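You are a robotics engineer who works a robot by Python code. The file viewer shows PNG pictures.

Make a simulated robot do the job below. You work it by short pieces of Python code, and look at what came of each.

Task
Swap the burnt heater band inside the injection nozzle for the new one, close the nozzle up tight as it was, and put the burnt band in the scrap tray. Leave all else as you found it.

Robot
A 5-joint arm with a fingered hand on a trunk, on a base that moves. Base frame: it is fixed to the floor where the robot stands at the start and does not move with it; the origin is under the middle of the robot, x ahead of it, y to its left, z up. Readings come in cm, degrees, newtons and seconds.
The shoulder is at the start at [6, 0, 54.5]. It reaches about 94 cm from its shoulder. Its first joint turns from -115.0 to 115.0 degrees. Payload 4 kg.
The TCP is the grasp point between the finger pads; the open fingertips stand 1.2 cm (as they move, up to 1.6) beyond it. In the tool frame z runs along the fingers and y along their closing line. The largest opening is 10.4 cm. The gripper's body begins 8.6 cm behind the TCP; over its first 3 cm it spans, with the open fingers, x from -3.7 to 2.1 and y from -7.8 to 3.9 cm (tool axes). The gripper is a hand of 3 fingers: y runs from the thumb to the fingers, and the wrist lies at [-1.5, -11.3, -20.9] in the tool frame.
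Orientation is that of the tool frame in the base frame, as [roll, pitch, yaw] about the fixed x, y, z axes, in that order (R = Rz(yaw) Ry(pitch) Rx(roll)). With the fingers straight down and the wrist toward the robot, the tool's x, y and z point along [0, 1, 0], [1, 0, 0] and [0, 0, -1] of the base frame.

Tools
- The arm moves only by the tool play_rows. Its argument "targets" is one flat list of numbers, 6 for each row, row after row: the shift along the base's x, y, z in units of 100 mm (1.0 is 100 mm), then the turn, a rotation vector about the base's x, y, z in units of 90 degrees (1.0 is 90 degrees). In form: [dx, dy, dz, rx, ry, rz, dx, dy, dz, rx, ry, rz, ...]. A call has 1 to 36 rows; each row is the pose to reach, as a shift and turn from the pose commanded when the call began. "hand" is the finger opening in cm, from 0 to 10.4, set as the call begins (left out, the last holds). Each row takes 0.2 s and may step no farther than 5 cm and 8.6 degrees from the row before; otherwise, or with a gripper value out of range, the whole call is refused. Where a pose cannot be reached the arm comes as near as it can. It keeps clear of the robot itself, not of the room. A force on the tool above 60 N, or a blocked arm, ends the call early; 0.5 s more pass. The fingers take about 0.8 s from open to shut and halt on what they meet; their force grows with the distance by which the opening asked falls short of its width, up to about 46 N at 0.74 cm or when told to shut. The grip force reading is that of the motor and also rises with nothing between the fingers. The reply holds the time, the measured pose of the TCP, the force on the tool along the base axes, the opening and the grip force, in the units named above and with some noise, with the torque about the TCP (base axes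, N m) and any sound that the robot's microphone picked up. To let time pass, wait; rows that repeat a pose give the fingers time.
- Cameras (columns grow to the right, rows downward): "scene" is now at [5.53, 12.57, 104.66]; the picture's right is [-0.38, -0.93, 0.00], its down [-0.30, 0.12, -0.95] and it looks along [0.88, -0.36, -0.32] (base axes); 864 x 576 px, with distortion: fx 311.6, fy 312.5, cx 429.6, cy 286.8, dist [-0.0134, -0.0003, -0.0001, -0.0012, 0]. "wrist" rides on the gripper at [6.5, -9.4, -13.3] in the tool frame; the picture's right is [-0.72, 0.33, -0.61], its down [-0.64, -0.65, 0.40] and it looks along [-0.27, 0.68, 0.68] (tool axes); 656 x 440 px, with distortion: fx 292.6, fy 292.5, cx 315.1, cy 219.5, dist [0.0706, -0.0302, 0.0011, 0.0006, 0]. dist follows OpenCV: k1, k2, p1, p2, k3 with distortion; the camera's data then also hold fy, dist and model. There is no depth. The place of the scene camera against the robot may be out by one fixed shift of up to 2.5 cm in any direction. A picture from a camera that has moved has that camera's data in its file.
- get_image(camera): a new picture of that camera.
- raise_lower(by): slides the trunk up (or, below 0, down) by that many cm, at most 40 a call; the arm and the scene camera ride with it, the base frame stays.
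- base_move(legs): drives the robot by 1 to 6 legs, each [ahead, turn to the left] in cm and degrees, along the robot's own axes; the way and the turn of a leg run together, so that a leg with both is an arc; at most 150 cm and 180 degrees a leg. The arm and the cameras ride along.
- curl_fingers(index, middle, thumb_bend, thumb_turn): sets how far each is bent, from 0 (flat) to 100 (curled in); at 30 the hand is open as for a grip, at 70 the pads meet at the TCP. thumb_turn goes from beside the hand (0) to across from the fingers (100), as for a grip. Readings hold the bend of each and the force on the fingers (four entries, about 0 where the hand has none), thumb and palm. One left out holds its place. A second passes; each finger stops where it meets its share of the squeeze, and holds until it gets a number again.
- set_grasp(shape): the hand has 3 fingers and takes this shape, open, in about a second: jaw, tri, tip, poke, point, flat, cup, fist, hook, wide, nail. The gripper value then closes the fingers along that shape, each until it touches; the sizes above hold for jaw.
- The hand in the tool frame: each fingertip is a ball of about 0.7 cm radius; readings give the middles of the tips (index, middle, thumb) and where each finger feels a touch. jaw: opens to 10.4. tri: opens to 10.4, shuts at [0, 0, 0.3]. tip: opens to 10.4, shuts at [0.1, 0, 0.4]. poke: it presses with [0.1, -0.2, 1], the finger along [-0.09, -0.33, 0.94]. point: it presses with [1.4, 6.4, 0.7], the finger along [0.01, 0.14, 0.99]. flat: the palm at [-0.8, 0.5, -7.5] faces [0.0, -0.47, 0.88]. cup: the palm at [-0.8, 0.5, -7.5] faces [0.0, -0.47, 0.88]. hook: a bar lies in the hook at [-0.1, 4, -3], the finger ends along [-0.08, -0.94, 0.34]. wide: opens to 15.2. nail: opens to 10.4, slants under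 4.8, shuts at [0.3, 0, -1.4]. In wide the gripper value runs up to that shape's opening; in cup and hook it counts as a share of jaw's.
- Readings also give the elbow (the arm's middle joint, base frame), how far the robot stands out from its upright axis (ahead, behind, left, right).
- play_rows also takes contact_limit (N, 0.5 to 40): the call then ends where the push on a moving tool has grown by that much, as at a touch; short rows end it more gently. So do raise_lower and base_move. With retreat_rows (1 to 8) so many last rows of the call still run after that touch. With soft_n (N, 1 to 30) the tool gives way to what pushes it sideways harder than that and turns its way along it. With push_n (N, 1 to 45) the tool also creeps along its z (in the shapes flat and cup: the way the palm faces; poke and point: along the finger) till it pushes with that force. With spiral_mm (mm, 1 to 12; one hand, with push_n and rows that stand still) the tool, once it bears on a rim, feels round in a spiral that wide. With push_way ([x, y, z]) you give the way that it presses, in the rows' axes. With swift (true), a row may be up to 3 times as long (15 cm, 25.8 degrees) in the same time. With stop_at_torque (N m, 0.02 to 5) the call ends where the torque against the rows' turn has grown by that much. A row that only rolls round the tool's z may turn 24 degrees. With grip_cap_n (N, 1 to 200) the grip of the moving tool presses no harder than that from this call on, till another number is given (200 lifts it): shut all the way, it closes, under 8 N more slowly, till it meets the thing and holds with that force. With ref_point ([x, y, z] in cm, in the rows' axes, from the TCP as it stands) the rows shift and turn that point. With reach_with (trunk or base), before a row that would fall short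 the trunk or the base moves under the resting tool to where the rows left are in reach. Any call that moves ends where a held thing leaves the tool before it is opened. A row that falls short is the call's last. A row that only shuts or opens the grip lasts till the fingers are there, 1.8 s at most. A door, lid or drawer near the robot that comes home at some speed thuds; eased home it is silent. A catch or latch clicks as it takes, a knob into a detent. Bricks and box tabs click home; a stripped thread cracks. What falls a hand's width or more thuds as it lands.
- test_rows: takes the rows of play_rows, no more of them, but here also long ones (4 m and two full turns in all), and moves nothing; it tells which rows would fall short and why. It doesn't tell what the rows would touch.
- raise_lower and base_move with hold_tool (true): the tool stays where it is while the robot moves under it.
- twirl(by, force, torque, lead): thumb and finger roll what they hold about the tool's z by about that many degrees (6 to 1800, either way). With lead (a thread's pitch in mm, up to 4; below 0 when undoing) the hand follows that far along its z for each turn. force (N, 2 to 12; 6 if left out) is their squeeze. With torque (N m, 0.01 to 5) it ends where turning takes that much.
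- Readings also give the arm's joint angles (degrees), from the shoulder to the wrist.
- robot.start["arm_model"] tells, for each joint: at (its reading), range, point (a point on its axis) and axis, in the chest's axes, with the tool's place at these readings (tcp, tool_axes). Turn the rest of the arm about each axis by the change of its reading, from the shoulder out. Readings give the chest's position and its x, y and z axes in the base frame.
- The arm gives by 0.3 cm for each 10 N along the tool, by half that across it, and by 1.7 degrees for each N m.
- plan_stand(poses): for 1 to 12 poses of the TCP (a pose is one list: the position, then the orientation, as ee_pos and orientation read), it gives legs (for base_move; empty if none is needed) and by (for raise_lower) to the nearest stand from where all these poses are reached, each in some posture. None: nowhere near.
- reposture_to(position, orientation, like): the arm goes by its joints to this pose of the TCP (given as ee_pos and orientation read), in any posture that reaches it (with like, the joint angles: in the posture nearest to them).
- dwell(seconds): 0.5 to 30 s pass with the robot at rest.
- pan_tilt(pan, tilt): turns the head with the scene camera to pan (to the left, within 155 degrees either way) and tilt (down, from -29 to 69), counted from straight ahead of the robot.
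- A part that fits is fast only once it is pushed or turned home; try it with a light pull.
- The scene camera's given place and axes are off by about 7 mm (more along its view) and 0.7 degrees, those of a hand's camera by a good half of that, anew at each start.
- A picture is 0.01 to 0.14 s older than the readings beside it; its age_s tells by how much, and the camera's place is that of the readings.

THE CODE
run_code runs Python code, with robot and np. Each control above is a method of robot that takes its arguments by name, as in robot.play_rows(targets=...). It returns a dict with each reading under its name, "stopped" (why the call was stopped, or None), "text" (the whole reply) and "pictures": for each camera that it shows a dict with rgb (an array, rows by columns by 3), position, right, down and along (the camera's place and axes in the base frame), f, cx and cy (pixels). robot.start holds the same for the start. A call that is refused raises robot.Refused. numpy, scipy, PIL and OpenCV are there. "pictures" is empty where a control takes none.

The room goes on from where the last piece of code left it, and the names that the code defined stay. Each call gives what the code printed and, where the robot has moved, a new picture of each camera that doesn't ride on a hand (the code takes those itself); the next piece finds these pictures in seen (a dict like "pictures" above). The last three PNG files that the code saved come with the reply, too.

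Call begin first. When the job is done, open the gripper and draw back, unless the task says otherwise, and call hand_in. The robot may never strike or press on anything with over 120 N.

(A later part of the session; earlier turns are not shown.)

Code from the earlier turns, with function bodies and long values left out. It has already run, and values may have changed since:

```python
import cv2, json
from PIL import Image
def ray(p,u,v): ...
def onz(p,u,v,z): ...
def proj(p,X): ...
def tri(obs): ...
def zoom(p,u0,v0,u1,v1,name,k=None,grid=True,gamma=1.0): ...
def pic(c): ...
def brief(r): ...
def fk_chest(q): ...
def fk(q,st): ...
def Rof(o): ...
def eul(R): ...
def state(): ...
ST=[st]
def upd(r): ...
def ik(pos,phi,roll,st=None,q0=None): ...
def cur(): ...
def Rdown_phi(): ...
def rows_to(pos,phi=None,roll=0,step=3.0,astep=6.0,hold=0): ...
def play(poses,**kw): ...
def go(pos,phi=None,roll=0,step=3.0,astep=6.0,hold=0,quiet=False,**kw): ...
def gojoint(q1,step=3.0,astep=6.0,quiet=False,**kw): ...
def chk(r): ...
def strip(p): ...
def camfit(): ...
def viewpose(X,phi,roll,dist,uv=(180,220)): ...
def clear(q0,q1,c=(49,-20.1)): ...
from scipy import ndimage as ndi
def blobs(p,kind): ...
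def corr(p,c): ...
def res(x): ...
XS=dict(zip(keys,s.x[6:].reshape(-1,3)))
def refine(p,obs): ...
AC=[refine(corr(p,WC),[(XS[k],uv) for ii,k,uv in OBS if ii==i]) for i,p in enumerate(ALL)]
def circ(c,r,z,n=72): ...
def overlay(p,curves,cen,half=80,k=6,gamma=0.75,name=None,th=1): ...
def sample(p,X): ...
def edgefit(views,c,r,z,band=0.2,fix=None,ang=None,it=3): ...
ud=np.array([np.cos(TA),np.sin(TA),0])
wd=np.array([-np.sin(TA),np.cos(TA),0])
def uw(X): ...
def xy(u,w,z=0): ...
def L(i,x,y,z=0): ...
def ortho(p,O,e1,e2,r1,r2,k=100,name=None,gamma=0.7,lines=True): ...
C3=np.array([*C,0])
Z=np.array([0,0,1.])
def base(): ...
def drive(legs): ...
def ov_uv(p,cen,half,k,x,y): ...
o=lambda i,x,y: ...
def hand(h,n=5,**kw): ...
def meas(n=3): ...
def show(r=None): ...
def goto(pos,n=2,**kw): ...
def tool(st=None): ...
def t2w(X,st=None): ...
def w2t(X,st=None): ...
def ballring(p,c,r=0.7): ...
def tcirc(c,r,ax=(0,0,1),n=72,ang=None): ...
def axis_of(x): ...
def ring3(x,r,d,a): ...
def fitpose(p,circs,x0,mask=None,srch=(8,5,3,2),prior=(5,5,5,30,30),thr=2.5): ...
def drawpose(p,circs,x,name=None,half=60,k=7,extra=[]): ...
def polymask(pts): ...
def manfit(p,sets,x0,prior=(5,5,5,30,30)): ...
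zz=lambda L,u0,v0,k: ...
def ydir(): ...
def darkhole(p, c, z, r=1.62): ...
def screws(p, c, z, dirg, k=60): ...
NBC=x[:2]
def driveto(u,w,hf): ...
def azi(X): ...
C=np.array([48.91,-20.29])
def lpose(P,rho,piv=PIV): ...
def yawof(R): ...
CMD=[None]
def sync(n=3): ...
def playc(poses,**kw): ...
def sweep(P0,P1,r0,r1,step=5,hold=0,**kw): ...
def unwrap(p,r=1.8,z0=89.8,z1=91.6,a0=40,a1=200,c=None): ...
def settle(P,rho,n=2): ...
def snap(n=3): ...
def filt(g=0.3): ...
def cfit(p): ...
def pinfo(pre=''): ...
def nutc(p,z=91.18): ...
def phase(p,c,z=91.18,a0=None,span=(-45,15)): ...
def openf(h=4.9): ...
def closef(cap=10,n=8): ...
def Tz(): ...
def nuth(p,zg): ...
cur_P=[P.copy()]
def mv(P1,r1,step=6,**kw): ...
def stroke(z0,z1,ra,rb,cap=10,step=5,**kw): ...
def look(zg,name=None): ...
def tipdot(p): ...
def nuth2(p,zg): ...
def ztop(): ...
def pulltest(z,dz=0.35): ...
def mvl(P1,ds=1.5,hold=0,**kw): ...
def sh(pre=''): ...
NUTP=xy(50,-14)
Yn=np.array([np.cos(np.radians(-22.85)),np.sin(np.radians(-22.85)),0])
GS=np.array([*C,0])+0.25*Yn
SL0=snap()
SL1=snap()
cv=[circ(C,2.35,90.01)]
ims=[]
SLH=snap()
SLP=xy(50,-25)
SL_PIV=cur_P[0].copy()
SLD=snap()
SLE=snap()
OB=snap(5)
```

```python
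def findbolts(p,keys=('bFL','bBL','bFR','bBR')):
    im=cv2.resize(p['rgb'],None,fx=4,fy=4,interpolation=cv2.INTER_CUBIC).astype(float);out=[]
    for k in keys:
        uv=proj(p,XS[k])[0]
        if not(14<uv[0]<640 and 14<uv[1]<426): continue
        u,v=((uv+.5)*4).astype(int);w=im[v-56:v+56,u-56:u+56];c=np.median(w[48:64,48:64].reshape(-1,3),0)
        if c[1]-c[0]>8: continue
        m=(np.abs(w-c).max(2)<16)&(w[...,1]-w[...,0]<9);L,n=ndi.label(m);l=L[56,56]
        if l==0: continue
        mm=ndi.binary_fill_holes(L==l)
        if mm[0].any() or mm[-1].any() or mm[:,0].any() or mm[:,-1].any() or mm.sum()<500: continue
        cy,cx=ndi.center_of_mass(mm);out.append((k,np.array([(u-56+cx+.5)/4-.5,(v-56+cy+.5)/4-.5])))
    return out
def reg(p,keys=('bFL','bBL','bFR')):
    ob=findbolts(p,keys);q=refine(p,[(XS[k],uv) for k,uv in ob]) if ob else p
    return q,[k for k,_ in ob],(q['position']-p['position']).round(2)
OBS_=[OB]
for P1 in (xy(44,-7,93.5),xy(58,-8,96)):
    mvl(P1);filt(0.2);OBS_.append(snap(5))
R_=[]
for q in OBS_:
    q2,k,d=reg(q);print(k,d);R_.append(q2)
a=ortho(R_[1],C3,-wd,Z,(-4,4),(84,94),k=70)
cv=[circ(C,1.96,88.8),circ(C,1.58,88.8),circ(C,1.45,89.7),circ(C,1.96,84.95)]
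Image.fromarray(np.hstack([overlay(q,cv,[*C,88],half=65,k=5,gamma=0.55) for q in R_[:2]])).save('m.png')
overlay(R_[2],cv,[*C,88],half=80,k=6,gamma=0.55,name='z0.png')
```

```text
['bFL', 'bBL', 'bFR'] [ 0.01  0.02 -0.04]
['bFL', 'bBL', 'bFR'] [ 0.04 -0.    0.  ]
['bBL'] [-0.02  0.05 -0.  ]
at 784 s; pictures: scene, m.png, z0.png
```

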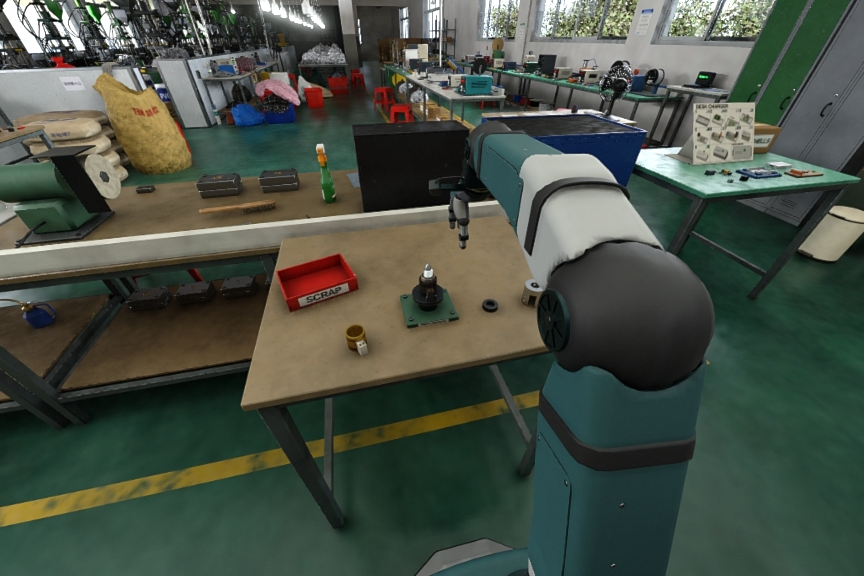

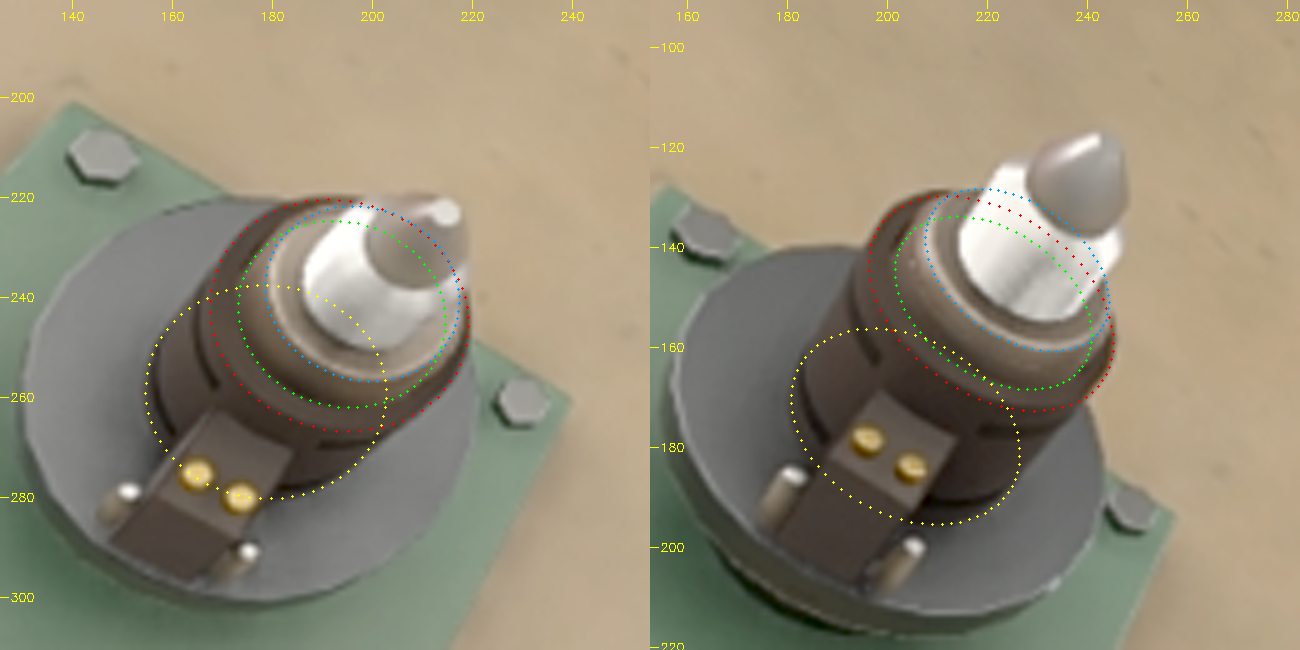

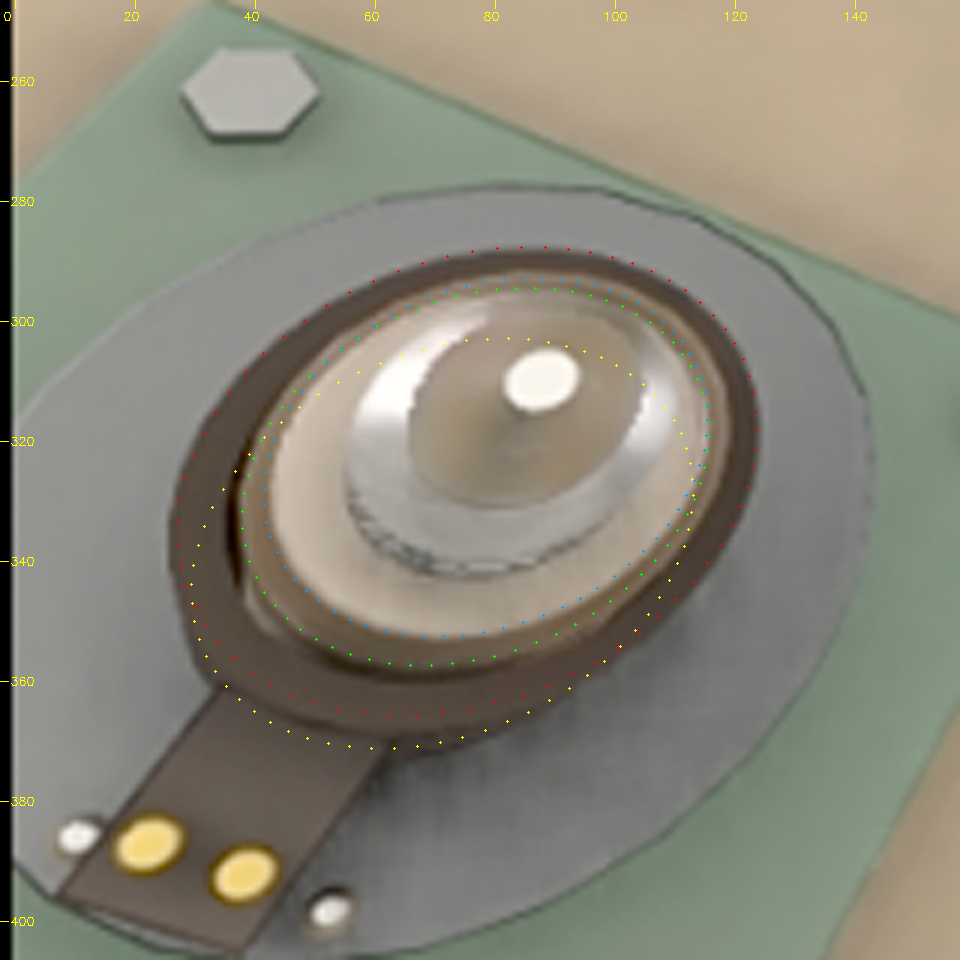

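```python
OLD_REF=R_
GB=np.array([*C,0])-0.5*Yn
mvl(xy(54,-4,97));mvl(GB+[0,0,97],hand=7.6);filt(0.3);mvl(GB+[0,0,92],ds=1);filt(0.3)
r=mvl(GB+[0,0,87.2],ds=0.4,contact_limit=3);sh()
OG0=snap()
if not r['stopped']:
    closef(14);robot.dwell(seconds=3)
OG1=snap();sh();print(ST[0]['fingertips'],ST[0].get('touch'))
cv=[circ(C,1.96,88.85)]
Image.fromarray(np.hstack([overlay(q,cv,[*C,87.5],half=80,k=4,gamma=0.6) for q in (OG0,OG1)])).save('m.png')
```

```text
piv [ 48.47 -20.1   87.25] ori [180.   -0.1  67.1] F [ 0.8  0.8 -0.2] T [ 0.04  0.03 -0.02] gap 7.65 ff [0. 0. 0.] None
 piv [ 48.45 -20.1   87.24] ori [180.   -0.1  67.1] F [0.3 0.  0.1] T [0.03 0.   0.01] gap 4.38 ff [ 7.6  7.6 14.4] None
[[0.88, 2.66, 0.38], [-0.83, 2.62, 0.37], [-0.1, -3.65, 0.28]] [[0.8, 2.26, 0.35], [-0.72, 2.15, 0.42], [-0.06, -3.08, 0.27]]
at 798 s; pictures: scene, m.png
```

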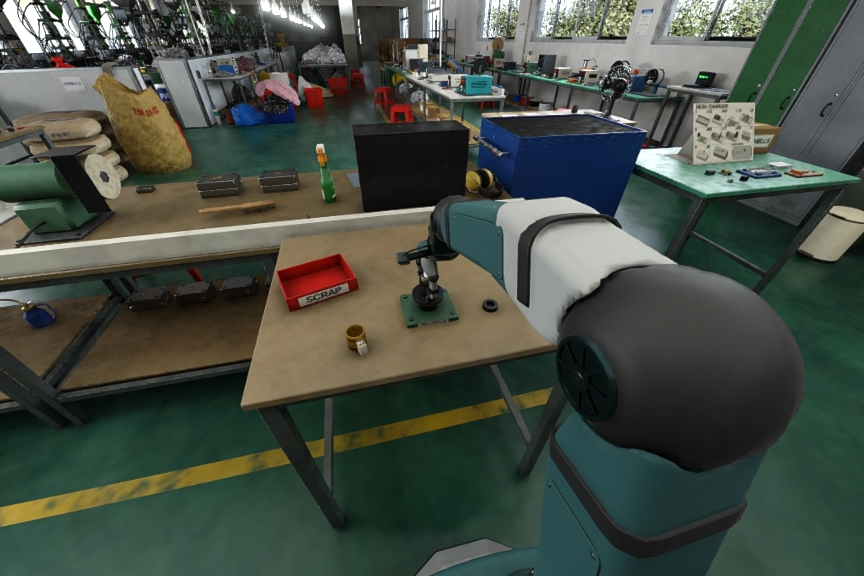

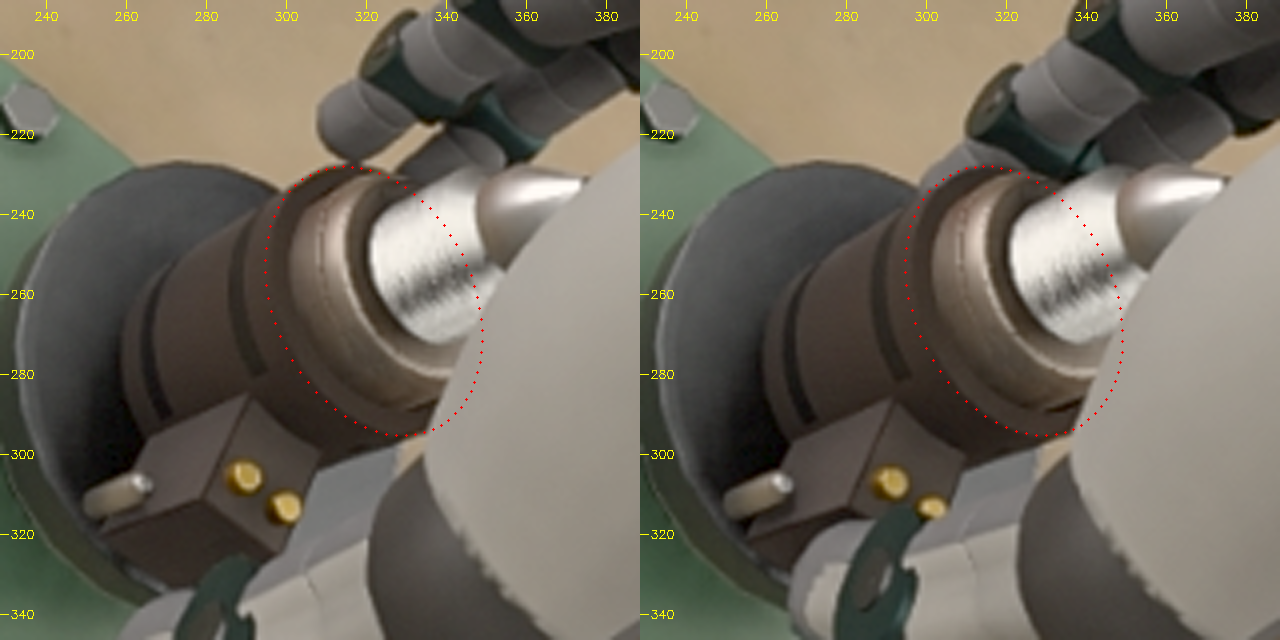

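```python
OLD_GRASP=(CMD[0][0].copy(),CMD[0][1].copy())
ims=[];OLIFT=[]
for z in (88.0,89.0,91.5,93.0,96.5):
    r=mvl(GB+[0,0,z],ds=0.3,hold=2,contact_limit=6);sh()
    q=snap();OLIFT.append(q);ims.append(overlay(q,[],t2w([0,0,1.5]),half=80,k=3,gamma=0.6))
    if r['stopped']:break
while len(ims)<6: ims.append(ims[0]*0)
Image.fromarray(np.vstack([np.hstack(ims[:3]),np.hstack(ims[3:])])).save('m.png')
```

```text
piv [ 48.47 -20.09  88.  ] ori [179.9  -0.1  67.1] F [ 1.  -0.4 -0.8] T [ 0.01  0.   -0.02] gap 4.39 ff [ 8.3  7.9 13.5] None
 piv [ 48.45 -20.26  89.05] ori [180.   -0.1  67.1] F [-0.1 -0.8 -0.5] T [ 0.03  0.03 -0.03] gap 4.36 ff [ 7.6  7.2 14.5] None
 piv [ 48.33 -20.01  91.55] ori [179.9  -0.1  67.1] F [ 0.9  0.  -1.2] T [-0.03 -0.02 -0.02] gap 4.36 ff [ 7.7  7.5 14.3] None
 piv [ 48.37 -20.18  92.98] ori [180.   -0.1  67.1] F [ 0.3 -0.4 -0.7] T [-0.01 -0.02  0.  ] gap 4.36 ff [ 7.5  7.4 14.5] None
 piv [ 48.49 -20.02  96.55] ori [180.   -0.1  67.1] F [ 0.1  0.4 -1.1] T [0. 0. 0.] gap 4.38 ff [ 7.2  7.6 14.5] None
at 810 s; pictures: scene, m.png
```

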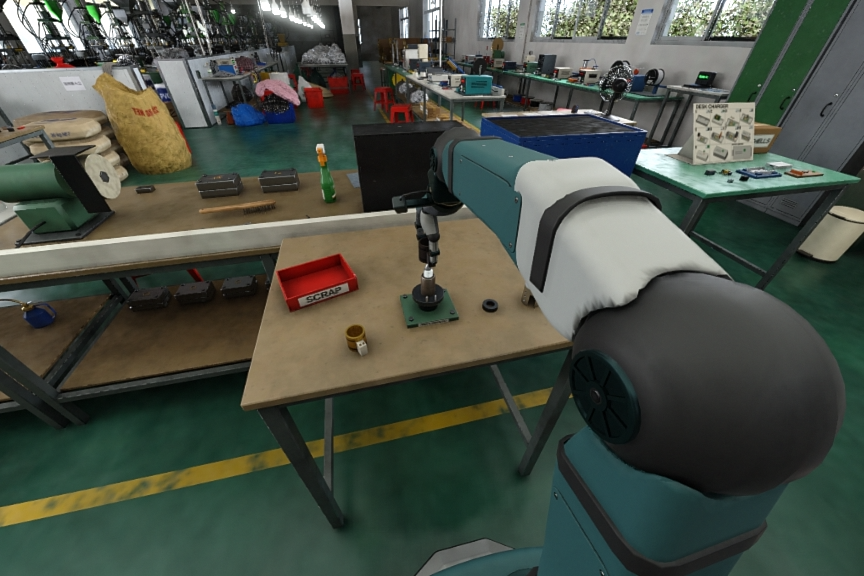

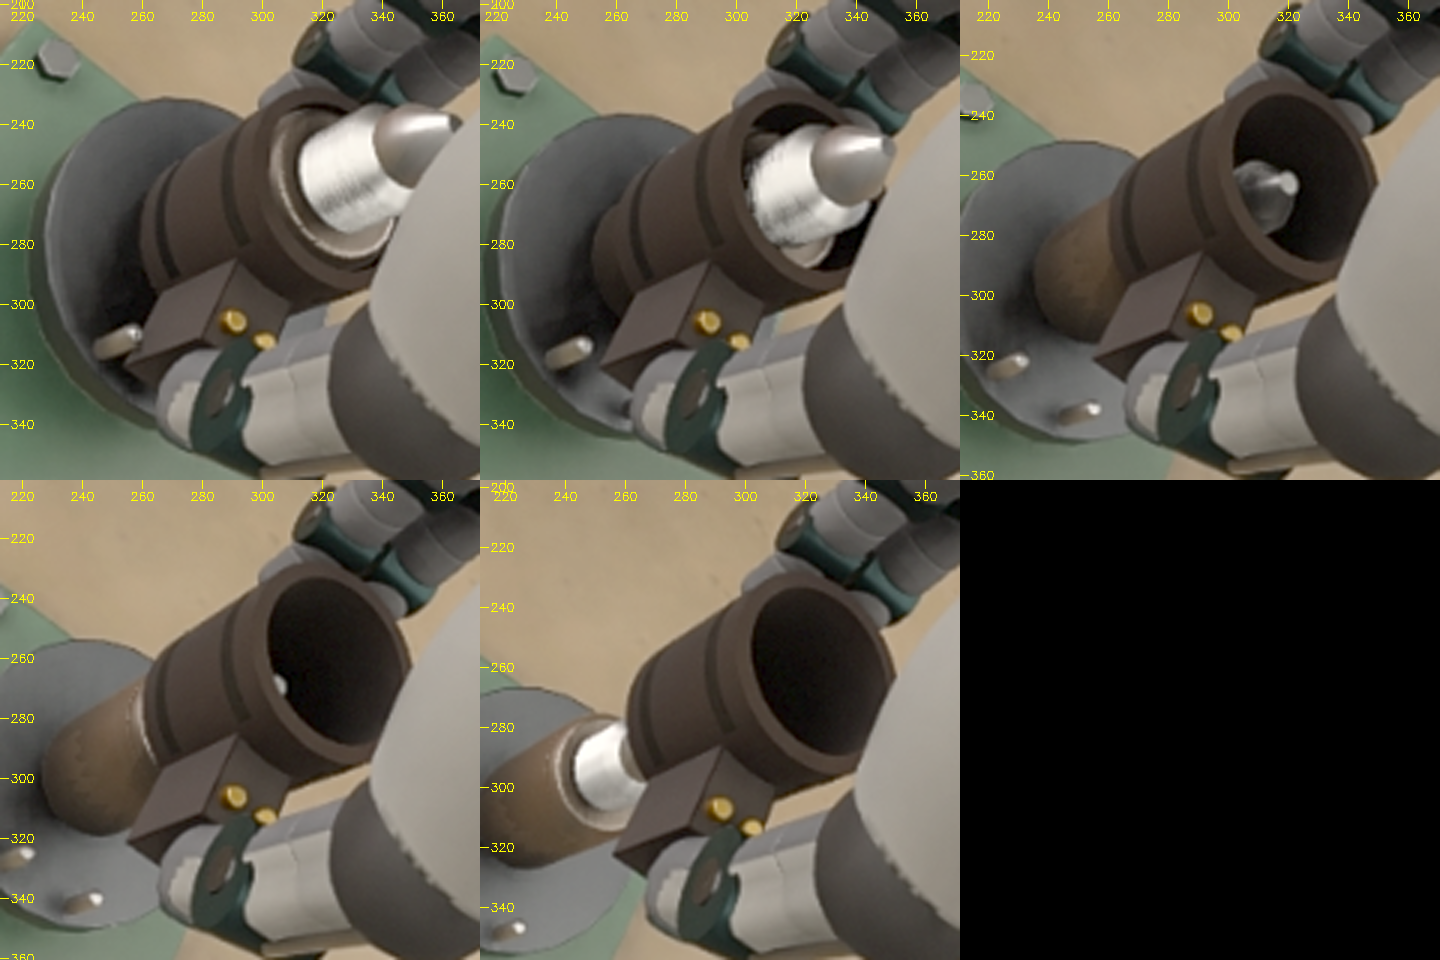

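```python
OBP=xy(64,-14)
mvl(GB+[0,0,98]);mvl(OBP+[0,0,98]);filt(0.2);mvl(OBP+[0,0,84]);filt(0.2)
r=mvl(OBP+[0,0,82.0],ds=0.25,contact_limit=3);meas(1);sh();OB_PIV=cur_P[0].copy()
r=playc([CMD[0]]*6,hand=7.6);sh()
q1=snap()
mvl(cur_P[0]+[0,0,15],ds=1,grip_cap_n=200);filt(0.3)
mvl(xy(48,-5,97));filt(0.3)
q2=reg(snap(5))[0];BARE=q2
NB3=np.array([*NBC,0])
mvl(xy(45,12,97));mvl(xy(45,13,90));filt(0.3)
q3=snap(5)
Image.fromarray(np.hstack([overlay(q1,[],OBP+[0,0,82],half=70,k=3),overlay(q2,[],[*C,87],half=70,k=3),overlay(q3,[circ(NBC,1.62,84.11)],NB3+[0,0,82],half=70,k=3)])).save('m.png')
x=darkhole(q3,NBC,84.11);s_=screws(q3,x,83.17,177);print(x.round(2),np.round(s_[:3],2),(s_[0]+23)%360)
overlay(q2,[],[*C,87],half=70,k=7,name='z0.png',gamma=0.6)
```

```text
piv [ 53.41 -37.8   82.23] ori [179.9  -0.1  54.6] F [ 0.8 -0.6  2. ] T [ 0.01 -0.04  0.01] gap 4.46 ff [ 8.4  7.1 14. ] None
 piv [ 53.42 -37.85  82.08] ori [179.9  -0.1  54.6] F [ 0.3 -0.1  0.6] T [0.   0.02 0.  ] gap 7.76 ff [0.1 0.1 0. ] None
[48.49 -1.74  1.62] [169.71   2.88   1.56] 192.71473203835276
at 833 s; pictures: scene, m.png, z0.png
```

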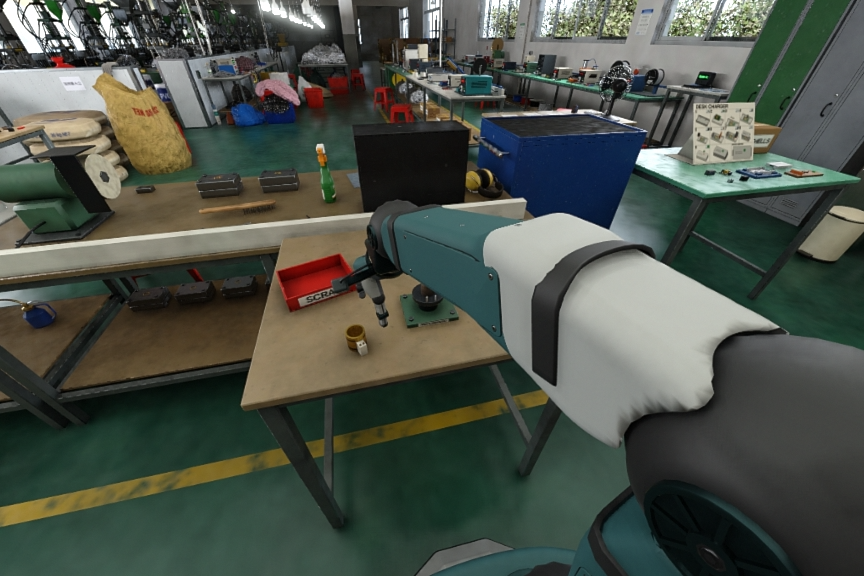

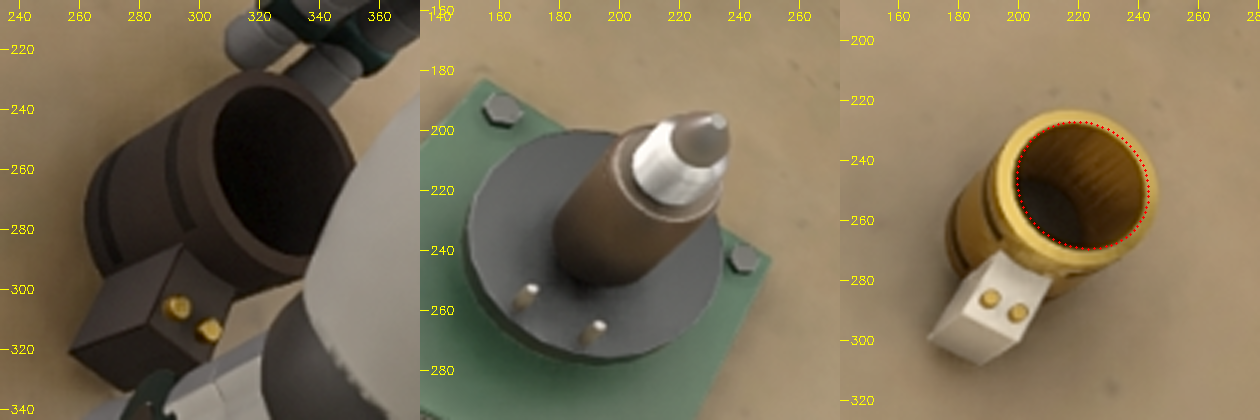

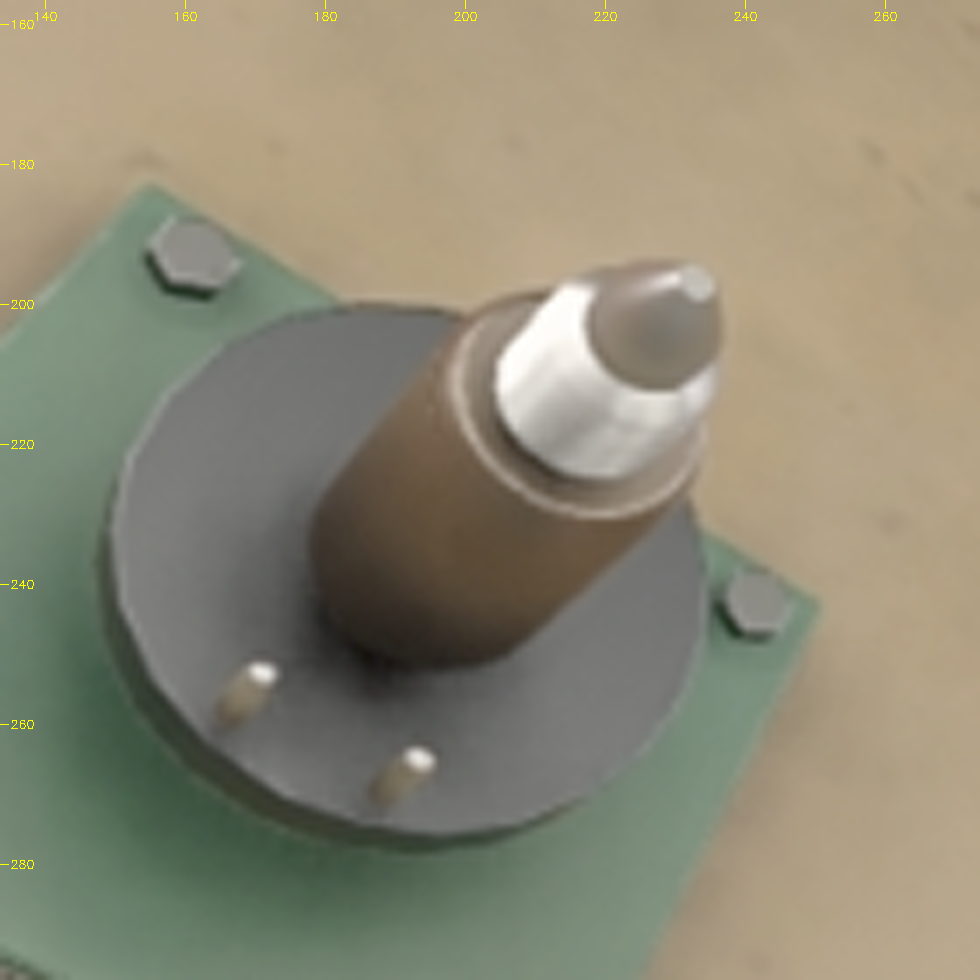

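```python
NBC=np.array([48.55,-1.75]);NB3=np.array([*NBC,0])
a_=np.radians(19.7-23);Ys=np.array([np.cos(a_),np.sin(a_),0])
GN=NB3-0.5*Ys
mvl(GN+[0,0,90],ds=1);filt(0.3);mvl(GN+[0,0,86],ds=1);filt(0.3)
r=mvl(GN+[0,0,82.4],ds=0.4,contact_limit=3);sh()
NG0=snap(4)
def crop(p,k=5,box=(240,210,370,350),gamma=0.6,lines=[]):
    im=p['rgb'][box[1]:box[3],box[0]:box[2]];im=(255*(im/255.)**gamma).astype(np.uint8);im=cv2.resize(im,None,fx=k,fy=k,interpolation=cv2.INTER_CUBIC).copy()
    for j,Cv in enumerate(lines):
        for x,y in (proj(p,Cv)-box[:2]+.5)*k: cv2.circle(im,(int(x),int(y)),1,[(255,0,0),(0,255,0),(0,160,255),(255,255,0)][j%4],-1)
    return im
def edges(p,k=5,box=(240,210,370,350)):
    g=cv2.GaussianBlur(crop(p,k,box,0.45),(0,0),2.5);return cv2.Canny(g,6,16)>0
def cmp(ref,p,k=5,box=(240,210,370,350)):
    a=crop(ref,k,box);b=crop(p,k,box);b[edges(ref,k,box)]=(255,0,0);return np.hstack([a,b])
Image.fromarray(cmp(OG1,NG0)).save('m.png')
```

```text
piv [48.04 -1.65 82.35] ori [-179.9   -0.2   86.5] F [-0.5 -0.5 -0.3] T [ 0.03 -0.03 -0.02] gap 7.76 ff [0.  0.  0.1] None
at 839 s; pictures: scene, m.png
```

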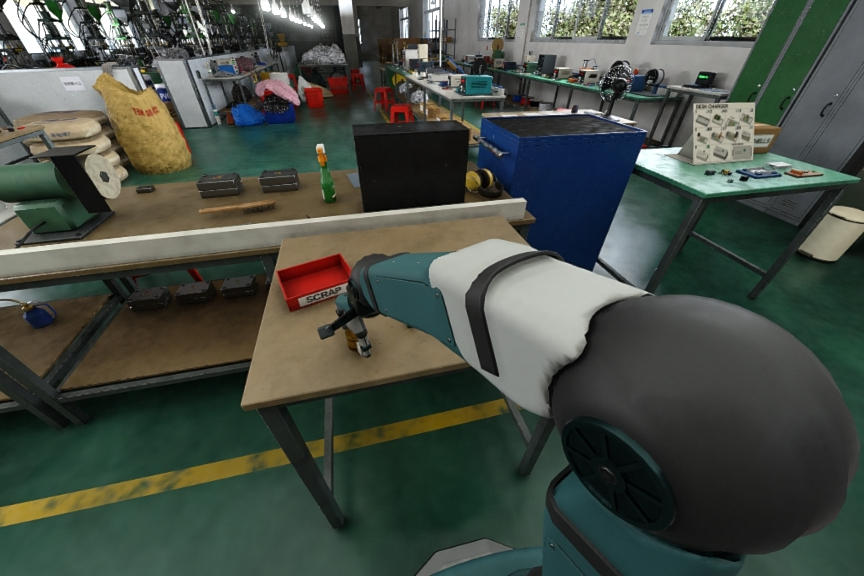

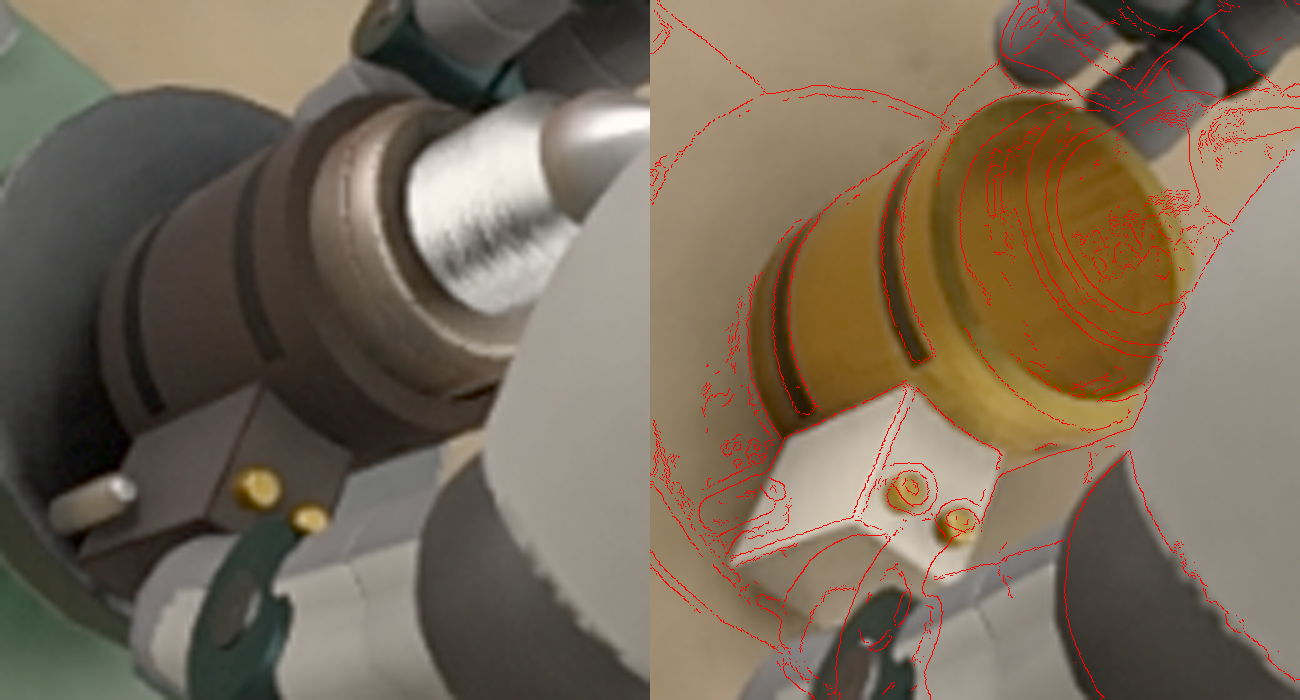

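```python
closef(14);robot.dwell(seconds=3);meas(1);sh();print(ST[0]['fingertips'])
mvl(GN+[0,0,83.5],ds=0.25);mvl(GN+[0,0,98],ds=1);filt(0.2);sh()
mvl(GB+[0,0,98],ds=1);filt(0.2);mvl(GB+[0,0,96.5],ds=0.5);filt(0.2);sh()
NG1=snap(4);print(ST[0]['fingertips'],OLIFT[-1]['st']['fingertips'])
Image.fromarray(cmp(OLIFT[-1],NG1,k=4,box=(200,210,365,360))).save('m.png')
```

```text
piv [48.04 -1.66 82.34] ori [-180.    -0.1   86.6] F [0.1 0.  0.2] T [-0.02 -0.01  0.02] gap 4.62 ff [ 6.8  7.1 13.7] None
[[ 0.87  2.73  0.41]
 [-0.97  2.83  0.39]
 [-0.06 -3.44  0.25]]
 piv [47.99 -1.67 98.06] ori [-179.8   -0.2   86.6] F [ 0.1 -0.1 -1.6] T [ 0.04  0.01 -0.03] gap 4.6 ff [ 6.6  7.5 14. ] None
 piv [ 48.39 -20.03  96.41] ori [-180.     0.1   67.3] F [ 0.9 -0.1 -0.4] T [0.03 0.02 0.04] gap 4.56 ff [ 6.1  8.5 14.5] None
[[0.87, 2.73, 0.41], [-0.94, 2.74, 0.31], [0.1, -3.54, 0.3]] [[0.88, 2.66, 0.38], [-0.84, 2.65, 0.36], [-0.06, -3.47, 0.26]]
at 856 s; pictures: scene, m.png
```

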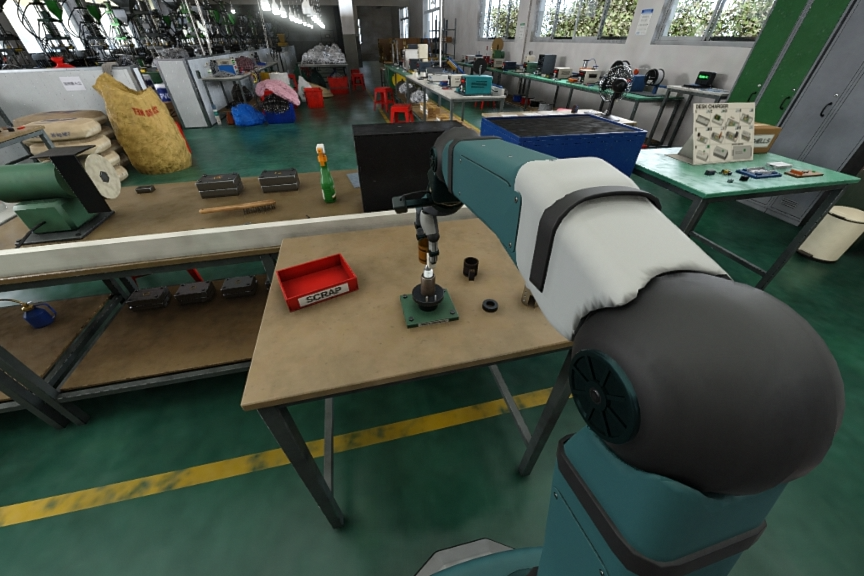

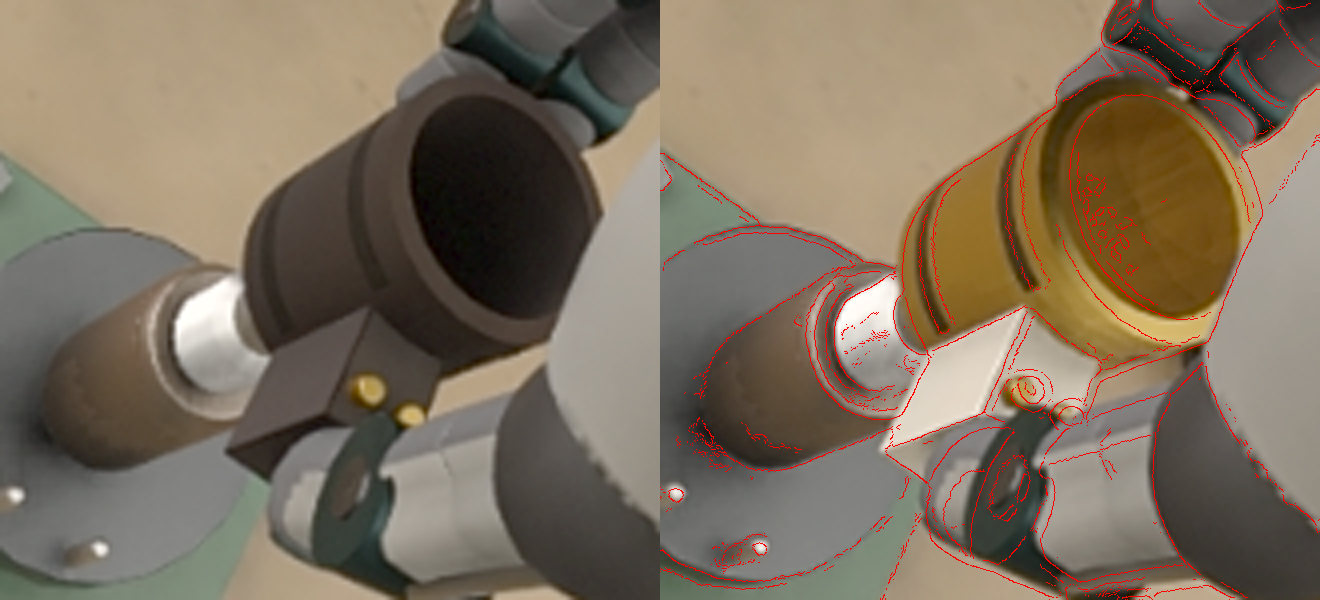

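```python
ims=[]
for z,ref in ((93.0,OLIFT[3]),(91.5,OLIFT[2]),(89.0,OLIFT[1])):
    r=mvl(GB+[0,0,z],ds=0.3,hold=2,contact_limit=4);sh()
    q=snap();ims.append(cmp(ref,q,k=3,box=(215,215,365,355)))
    if r['stopped']:break
Image.fromarray(np.vstack(ims)).save('m.png')
```

```text
piv [ 48.51 -20.07  92.98] ori [-180.     0.1   67.3] F [ 0.2  0.1 -0.4] T [ 0.02  0.01 -0.02] gap 4.53 ff [ 6.2  8.4 14.2] None
 piv [ 48.46 -20.1   91.55] ori [-180.     0.1   67.3] F [ 0.2  0.9 -0.9] T [-0.02 -0.01 -0.02] gap 4.53 ff [ 6.1  8.2 14.4] None
 piv [ 48.54 -20.08  89.02] ori [-180.     0.1   67.3] F [-0.   0.3 -0.8] T [ 0.    0.   -0.01] gap 4.53 ff [ 6.3  8.2 14.4] None
at 865 s; pictures: scene, m.png
```

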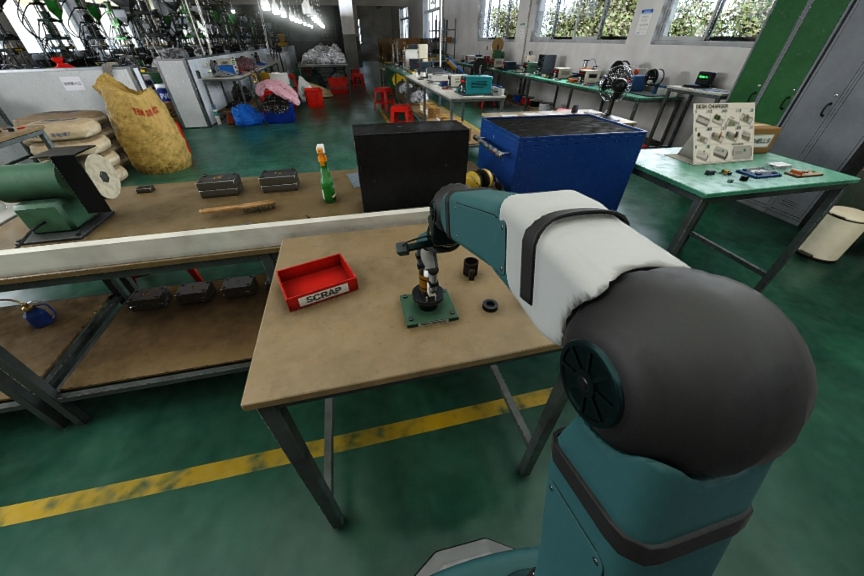

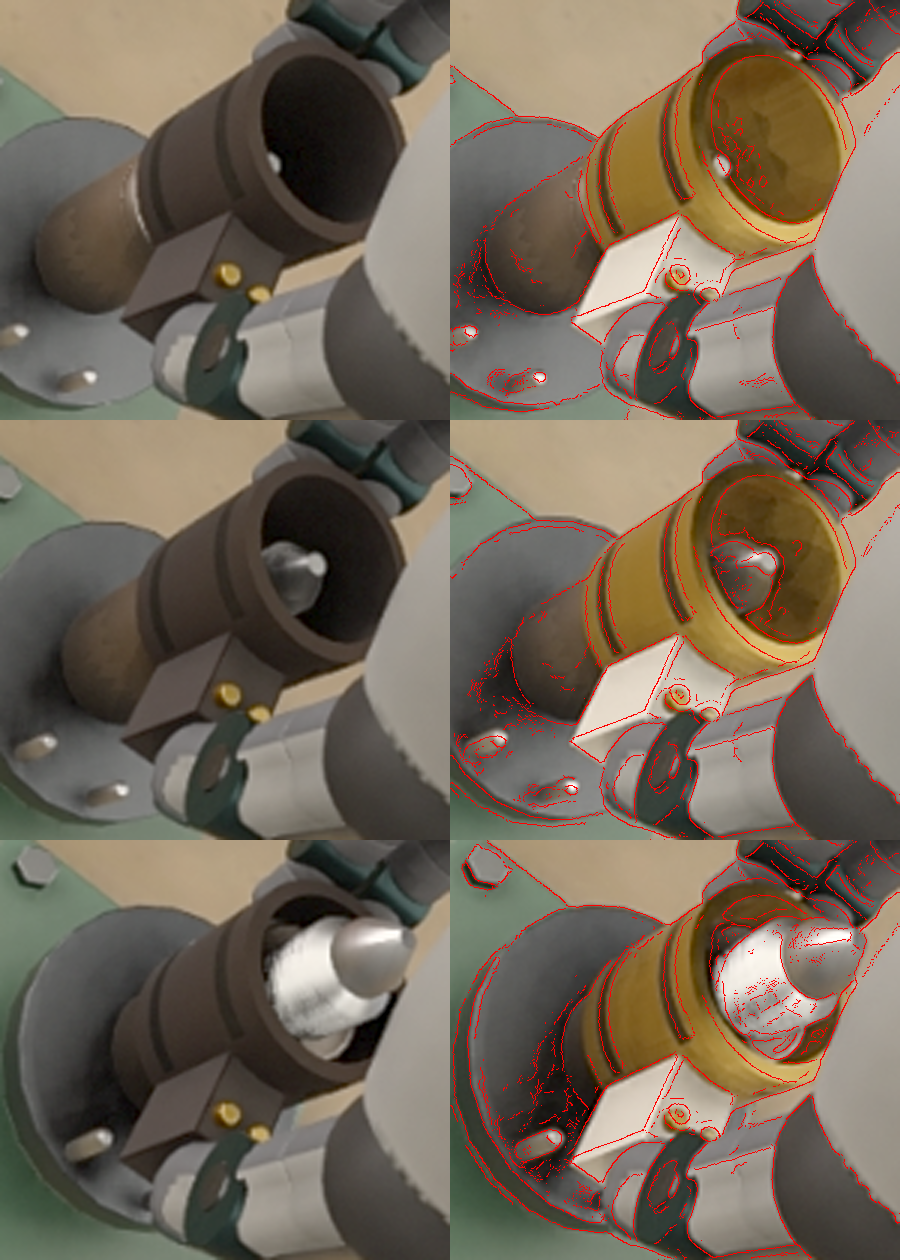

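```python
r=mvl(GB+[0,0,86.8],ds=0.2,hold=2,contact_limit=4);sh()
meas(1);sh()
NG2=snap(4)
Image.fromarray(cmp(OG1,NG2)).save('m.png')
```

```text
>> stopped in row 11: the force on the tool changed by as much as was asked; the commanded pose now lies on the row's line, as far along as the tool got
 piv [ 48.42 -20.06  87.51] ori [-180.     0.1   67.3] F [-0.3 -0.6  1.3] T [ 0.01  0.02 -0.02] gap 4.53 ff [ 6.3  8.5 14.3] stopped in row 11: the force o
 piv [ 48.42 -20.06  87.51] ori [-180.     0.1   67.3] F [ 0.3 -0.6  0.9] T [0.02 0.   0.02] gap 4.53 ff [ 6.3  8.5 14.3] None
at 869 s; pictures: scene, m.png
```

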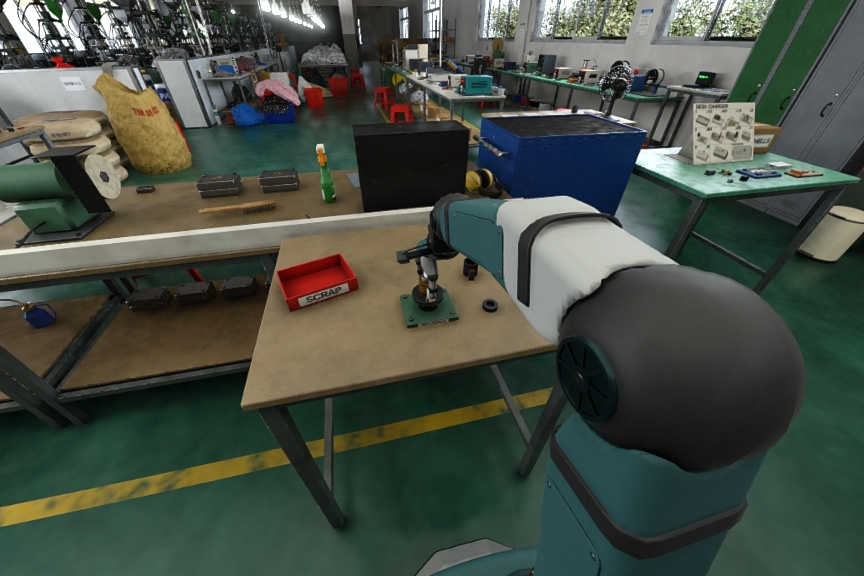

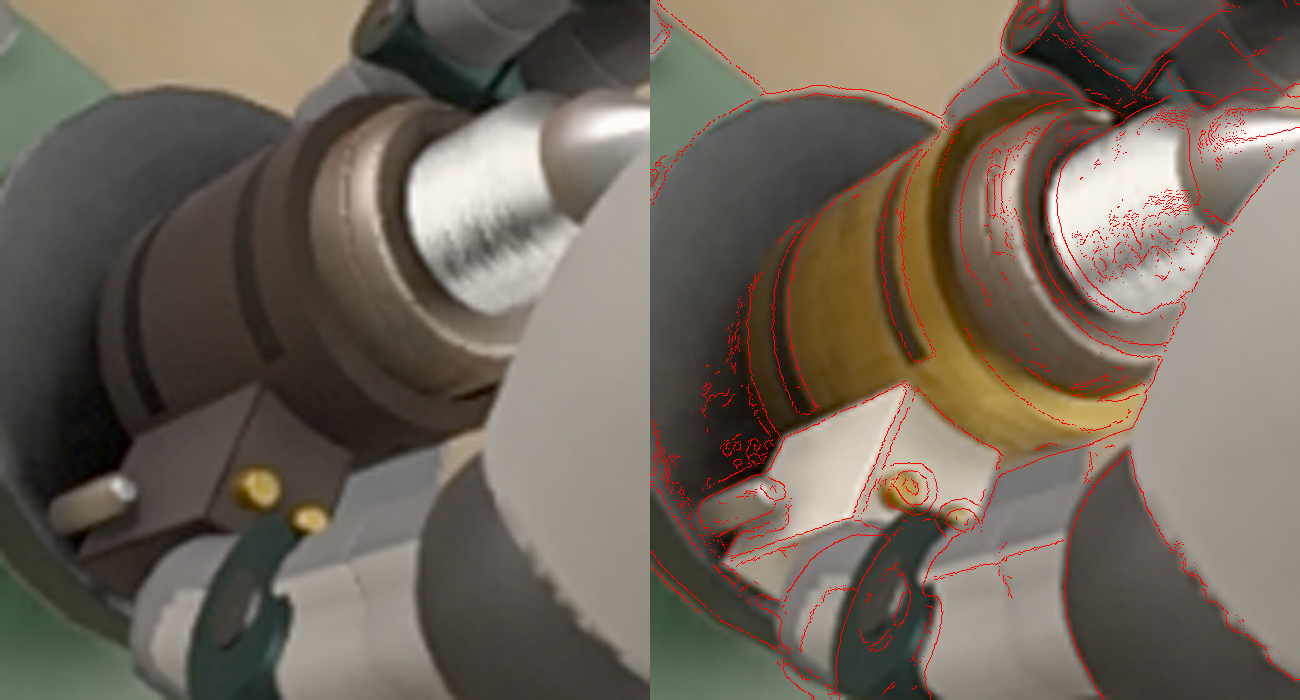

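```python
r=playc([CMD[0]]*6,hand=7.6);sh()
mvl([cur_P[0][0],cur_P[0][1],98],ds=0.7,grip_cap_n=200,contact_limit=5);filt(0.3)
NEW_REF=[]
for P1 in (xy(50,-5,98),xy(44,-7,93.5),xy(58,-8,96)):
    mvl(P1);filt(0.2);NEW_REF.append(reg(snap(5))[0])
cv=[circ(C,1.96,88.8),circ(C,1.45,89.7),circ(C,1.96,84.95)]
Image.fromarray(np.vstack([np.hstack([overlay(q,cv,[*C,87.5],half=55,k=4,gamma=0.55) for q in L_]) for L_ in (OLD_REF,NEW_REF)])).save('m.png')
for q in NEW_REF[:2]: print(np.round(screws(q,C,88.03,157)[:3],2))
for q in OLD_REF[:2]: print(np.round(screws(q,C,88.03,157)[:3],2))
```

```text
piv [ 48.43 -20.06  87.48] ori [-180.     0.1   67.3] F [ 0.2 -0.1  0.4] T [ 0.02  0.04 -0.06] gap 7.71 ff [0.1 0.  0. ] None
[158.25   3.05   0.69]
[157.46   2.68   2.02]
[155.72   3.08   0.65]
[155.89   3.26   0.68]
at 882 s; pictures: scene, m.png
```

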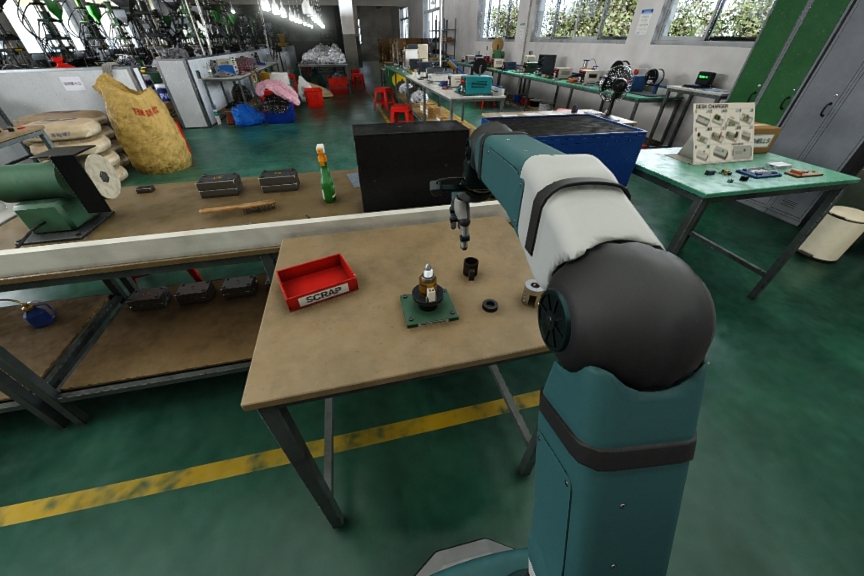

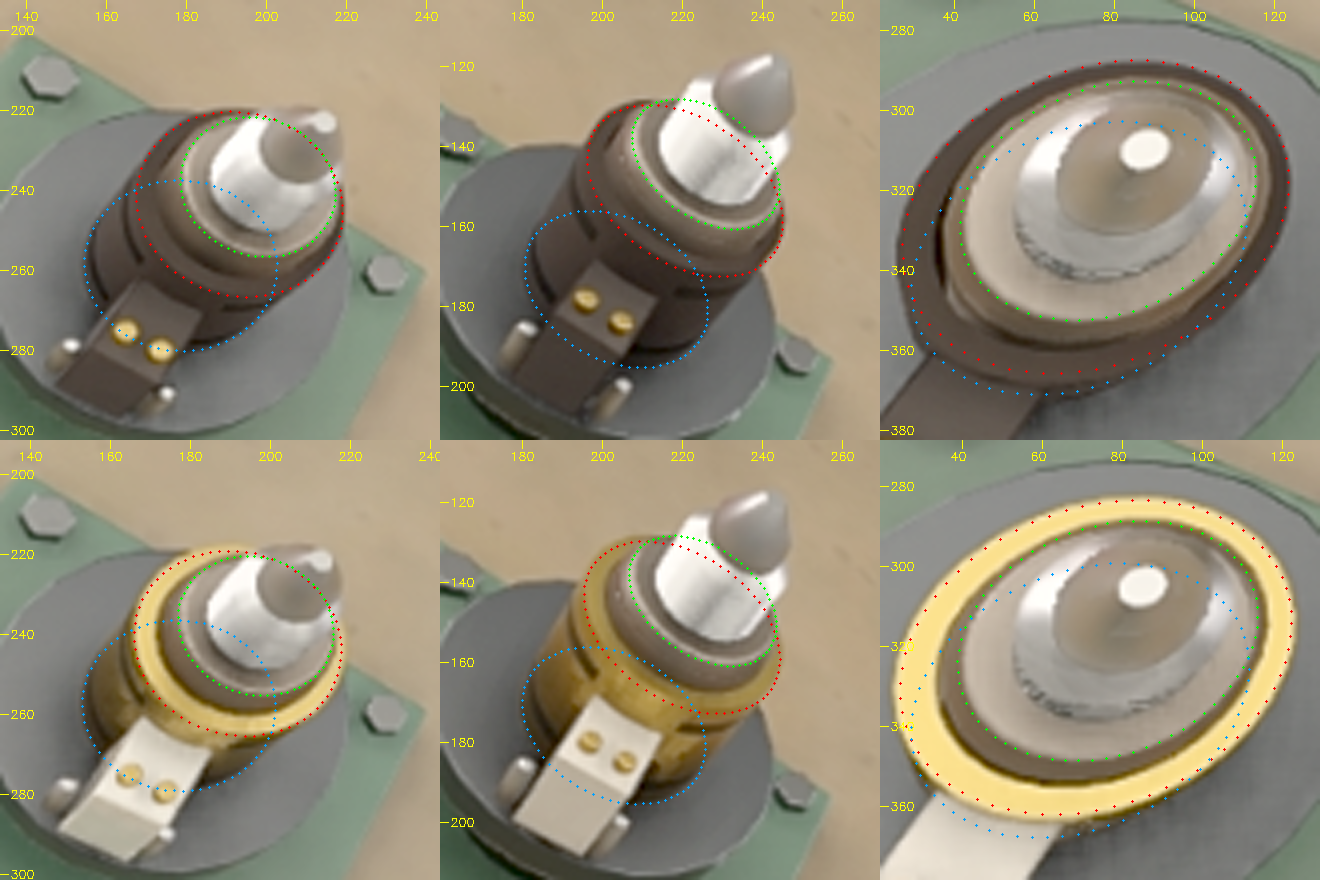

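```python
a=[ortho(q,C3+87.8*Z,-wd,ud,(-1.8,1.8),(-4,-1),k=110) for q in (OLD_REF[0],OLD_REF[2],NEW_REF[0],NEW_REF[2],AC[10],AC[2])]
Image.fromarray(np.vstack([np.hstack(a[:2]+a[4:5]),np.hstack(a[2:4]+a[5:])])).save('z0.png')
mvl(xy(54,-8,99));mvl(SLP+[0,0,99],hand=7.0);filt(0.3)
mvl([*SL_PIV[:2],89],ds=1);filt(0.3)
r=mvl(SL_PIV,ds=0.5,contact_limit=4);sh()
SG0=snap(4);Image.fromarray(cmp(SLE,SG0,k=5,box=(220,220,350,350))).save('m.png')
```

```text
piv [ 36.35 -42.71  84.31] ori [-180.     0.    40.7] F [-0.1 -0.4 -0.5] T [-0.02 -0.01 -0.04] gap 7.04 ff [0.1 0.  0. ] None
at 892 s; pictures: scene, z0.png, m.png
```

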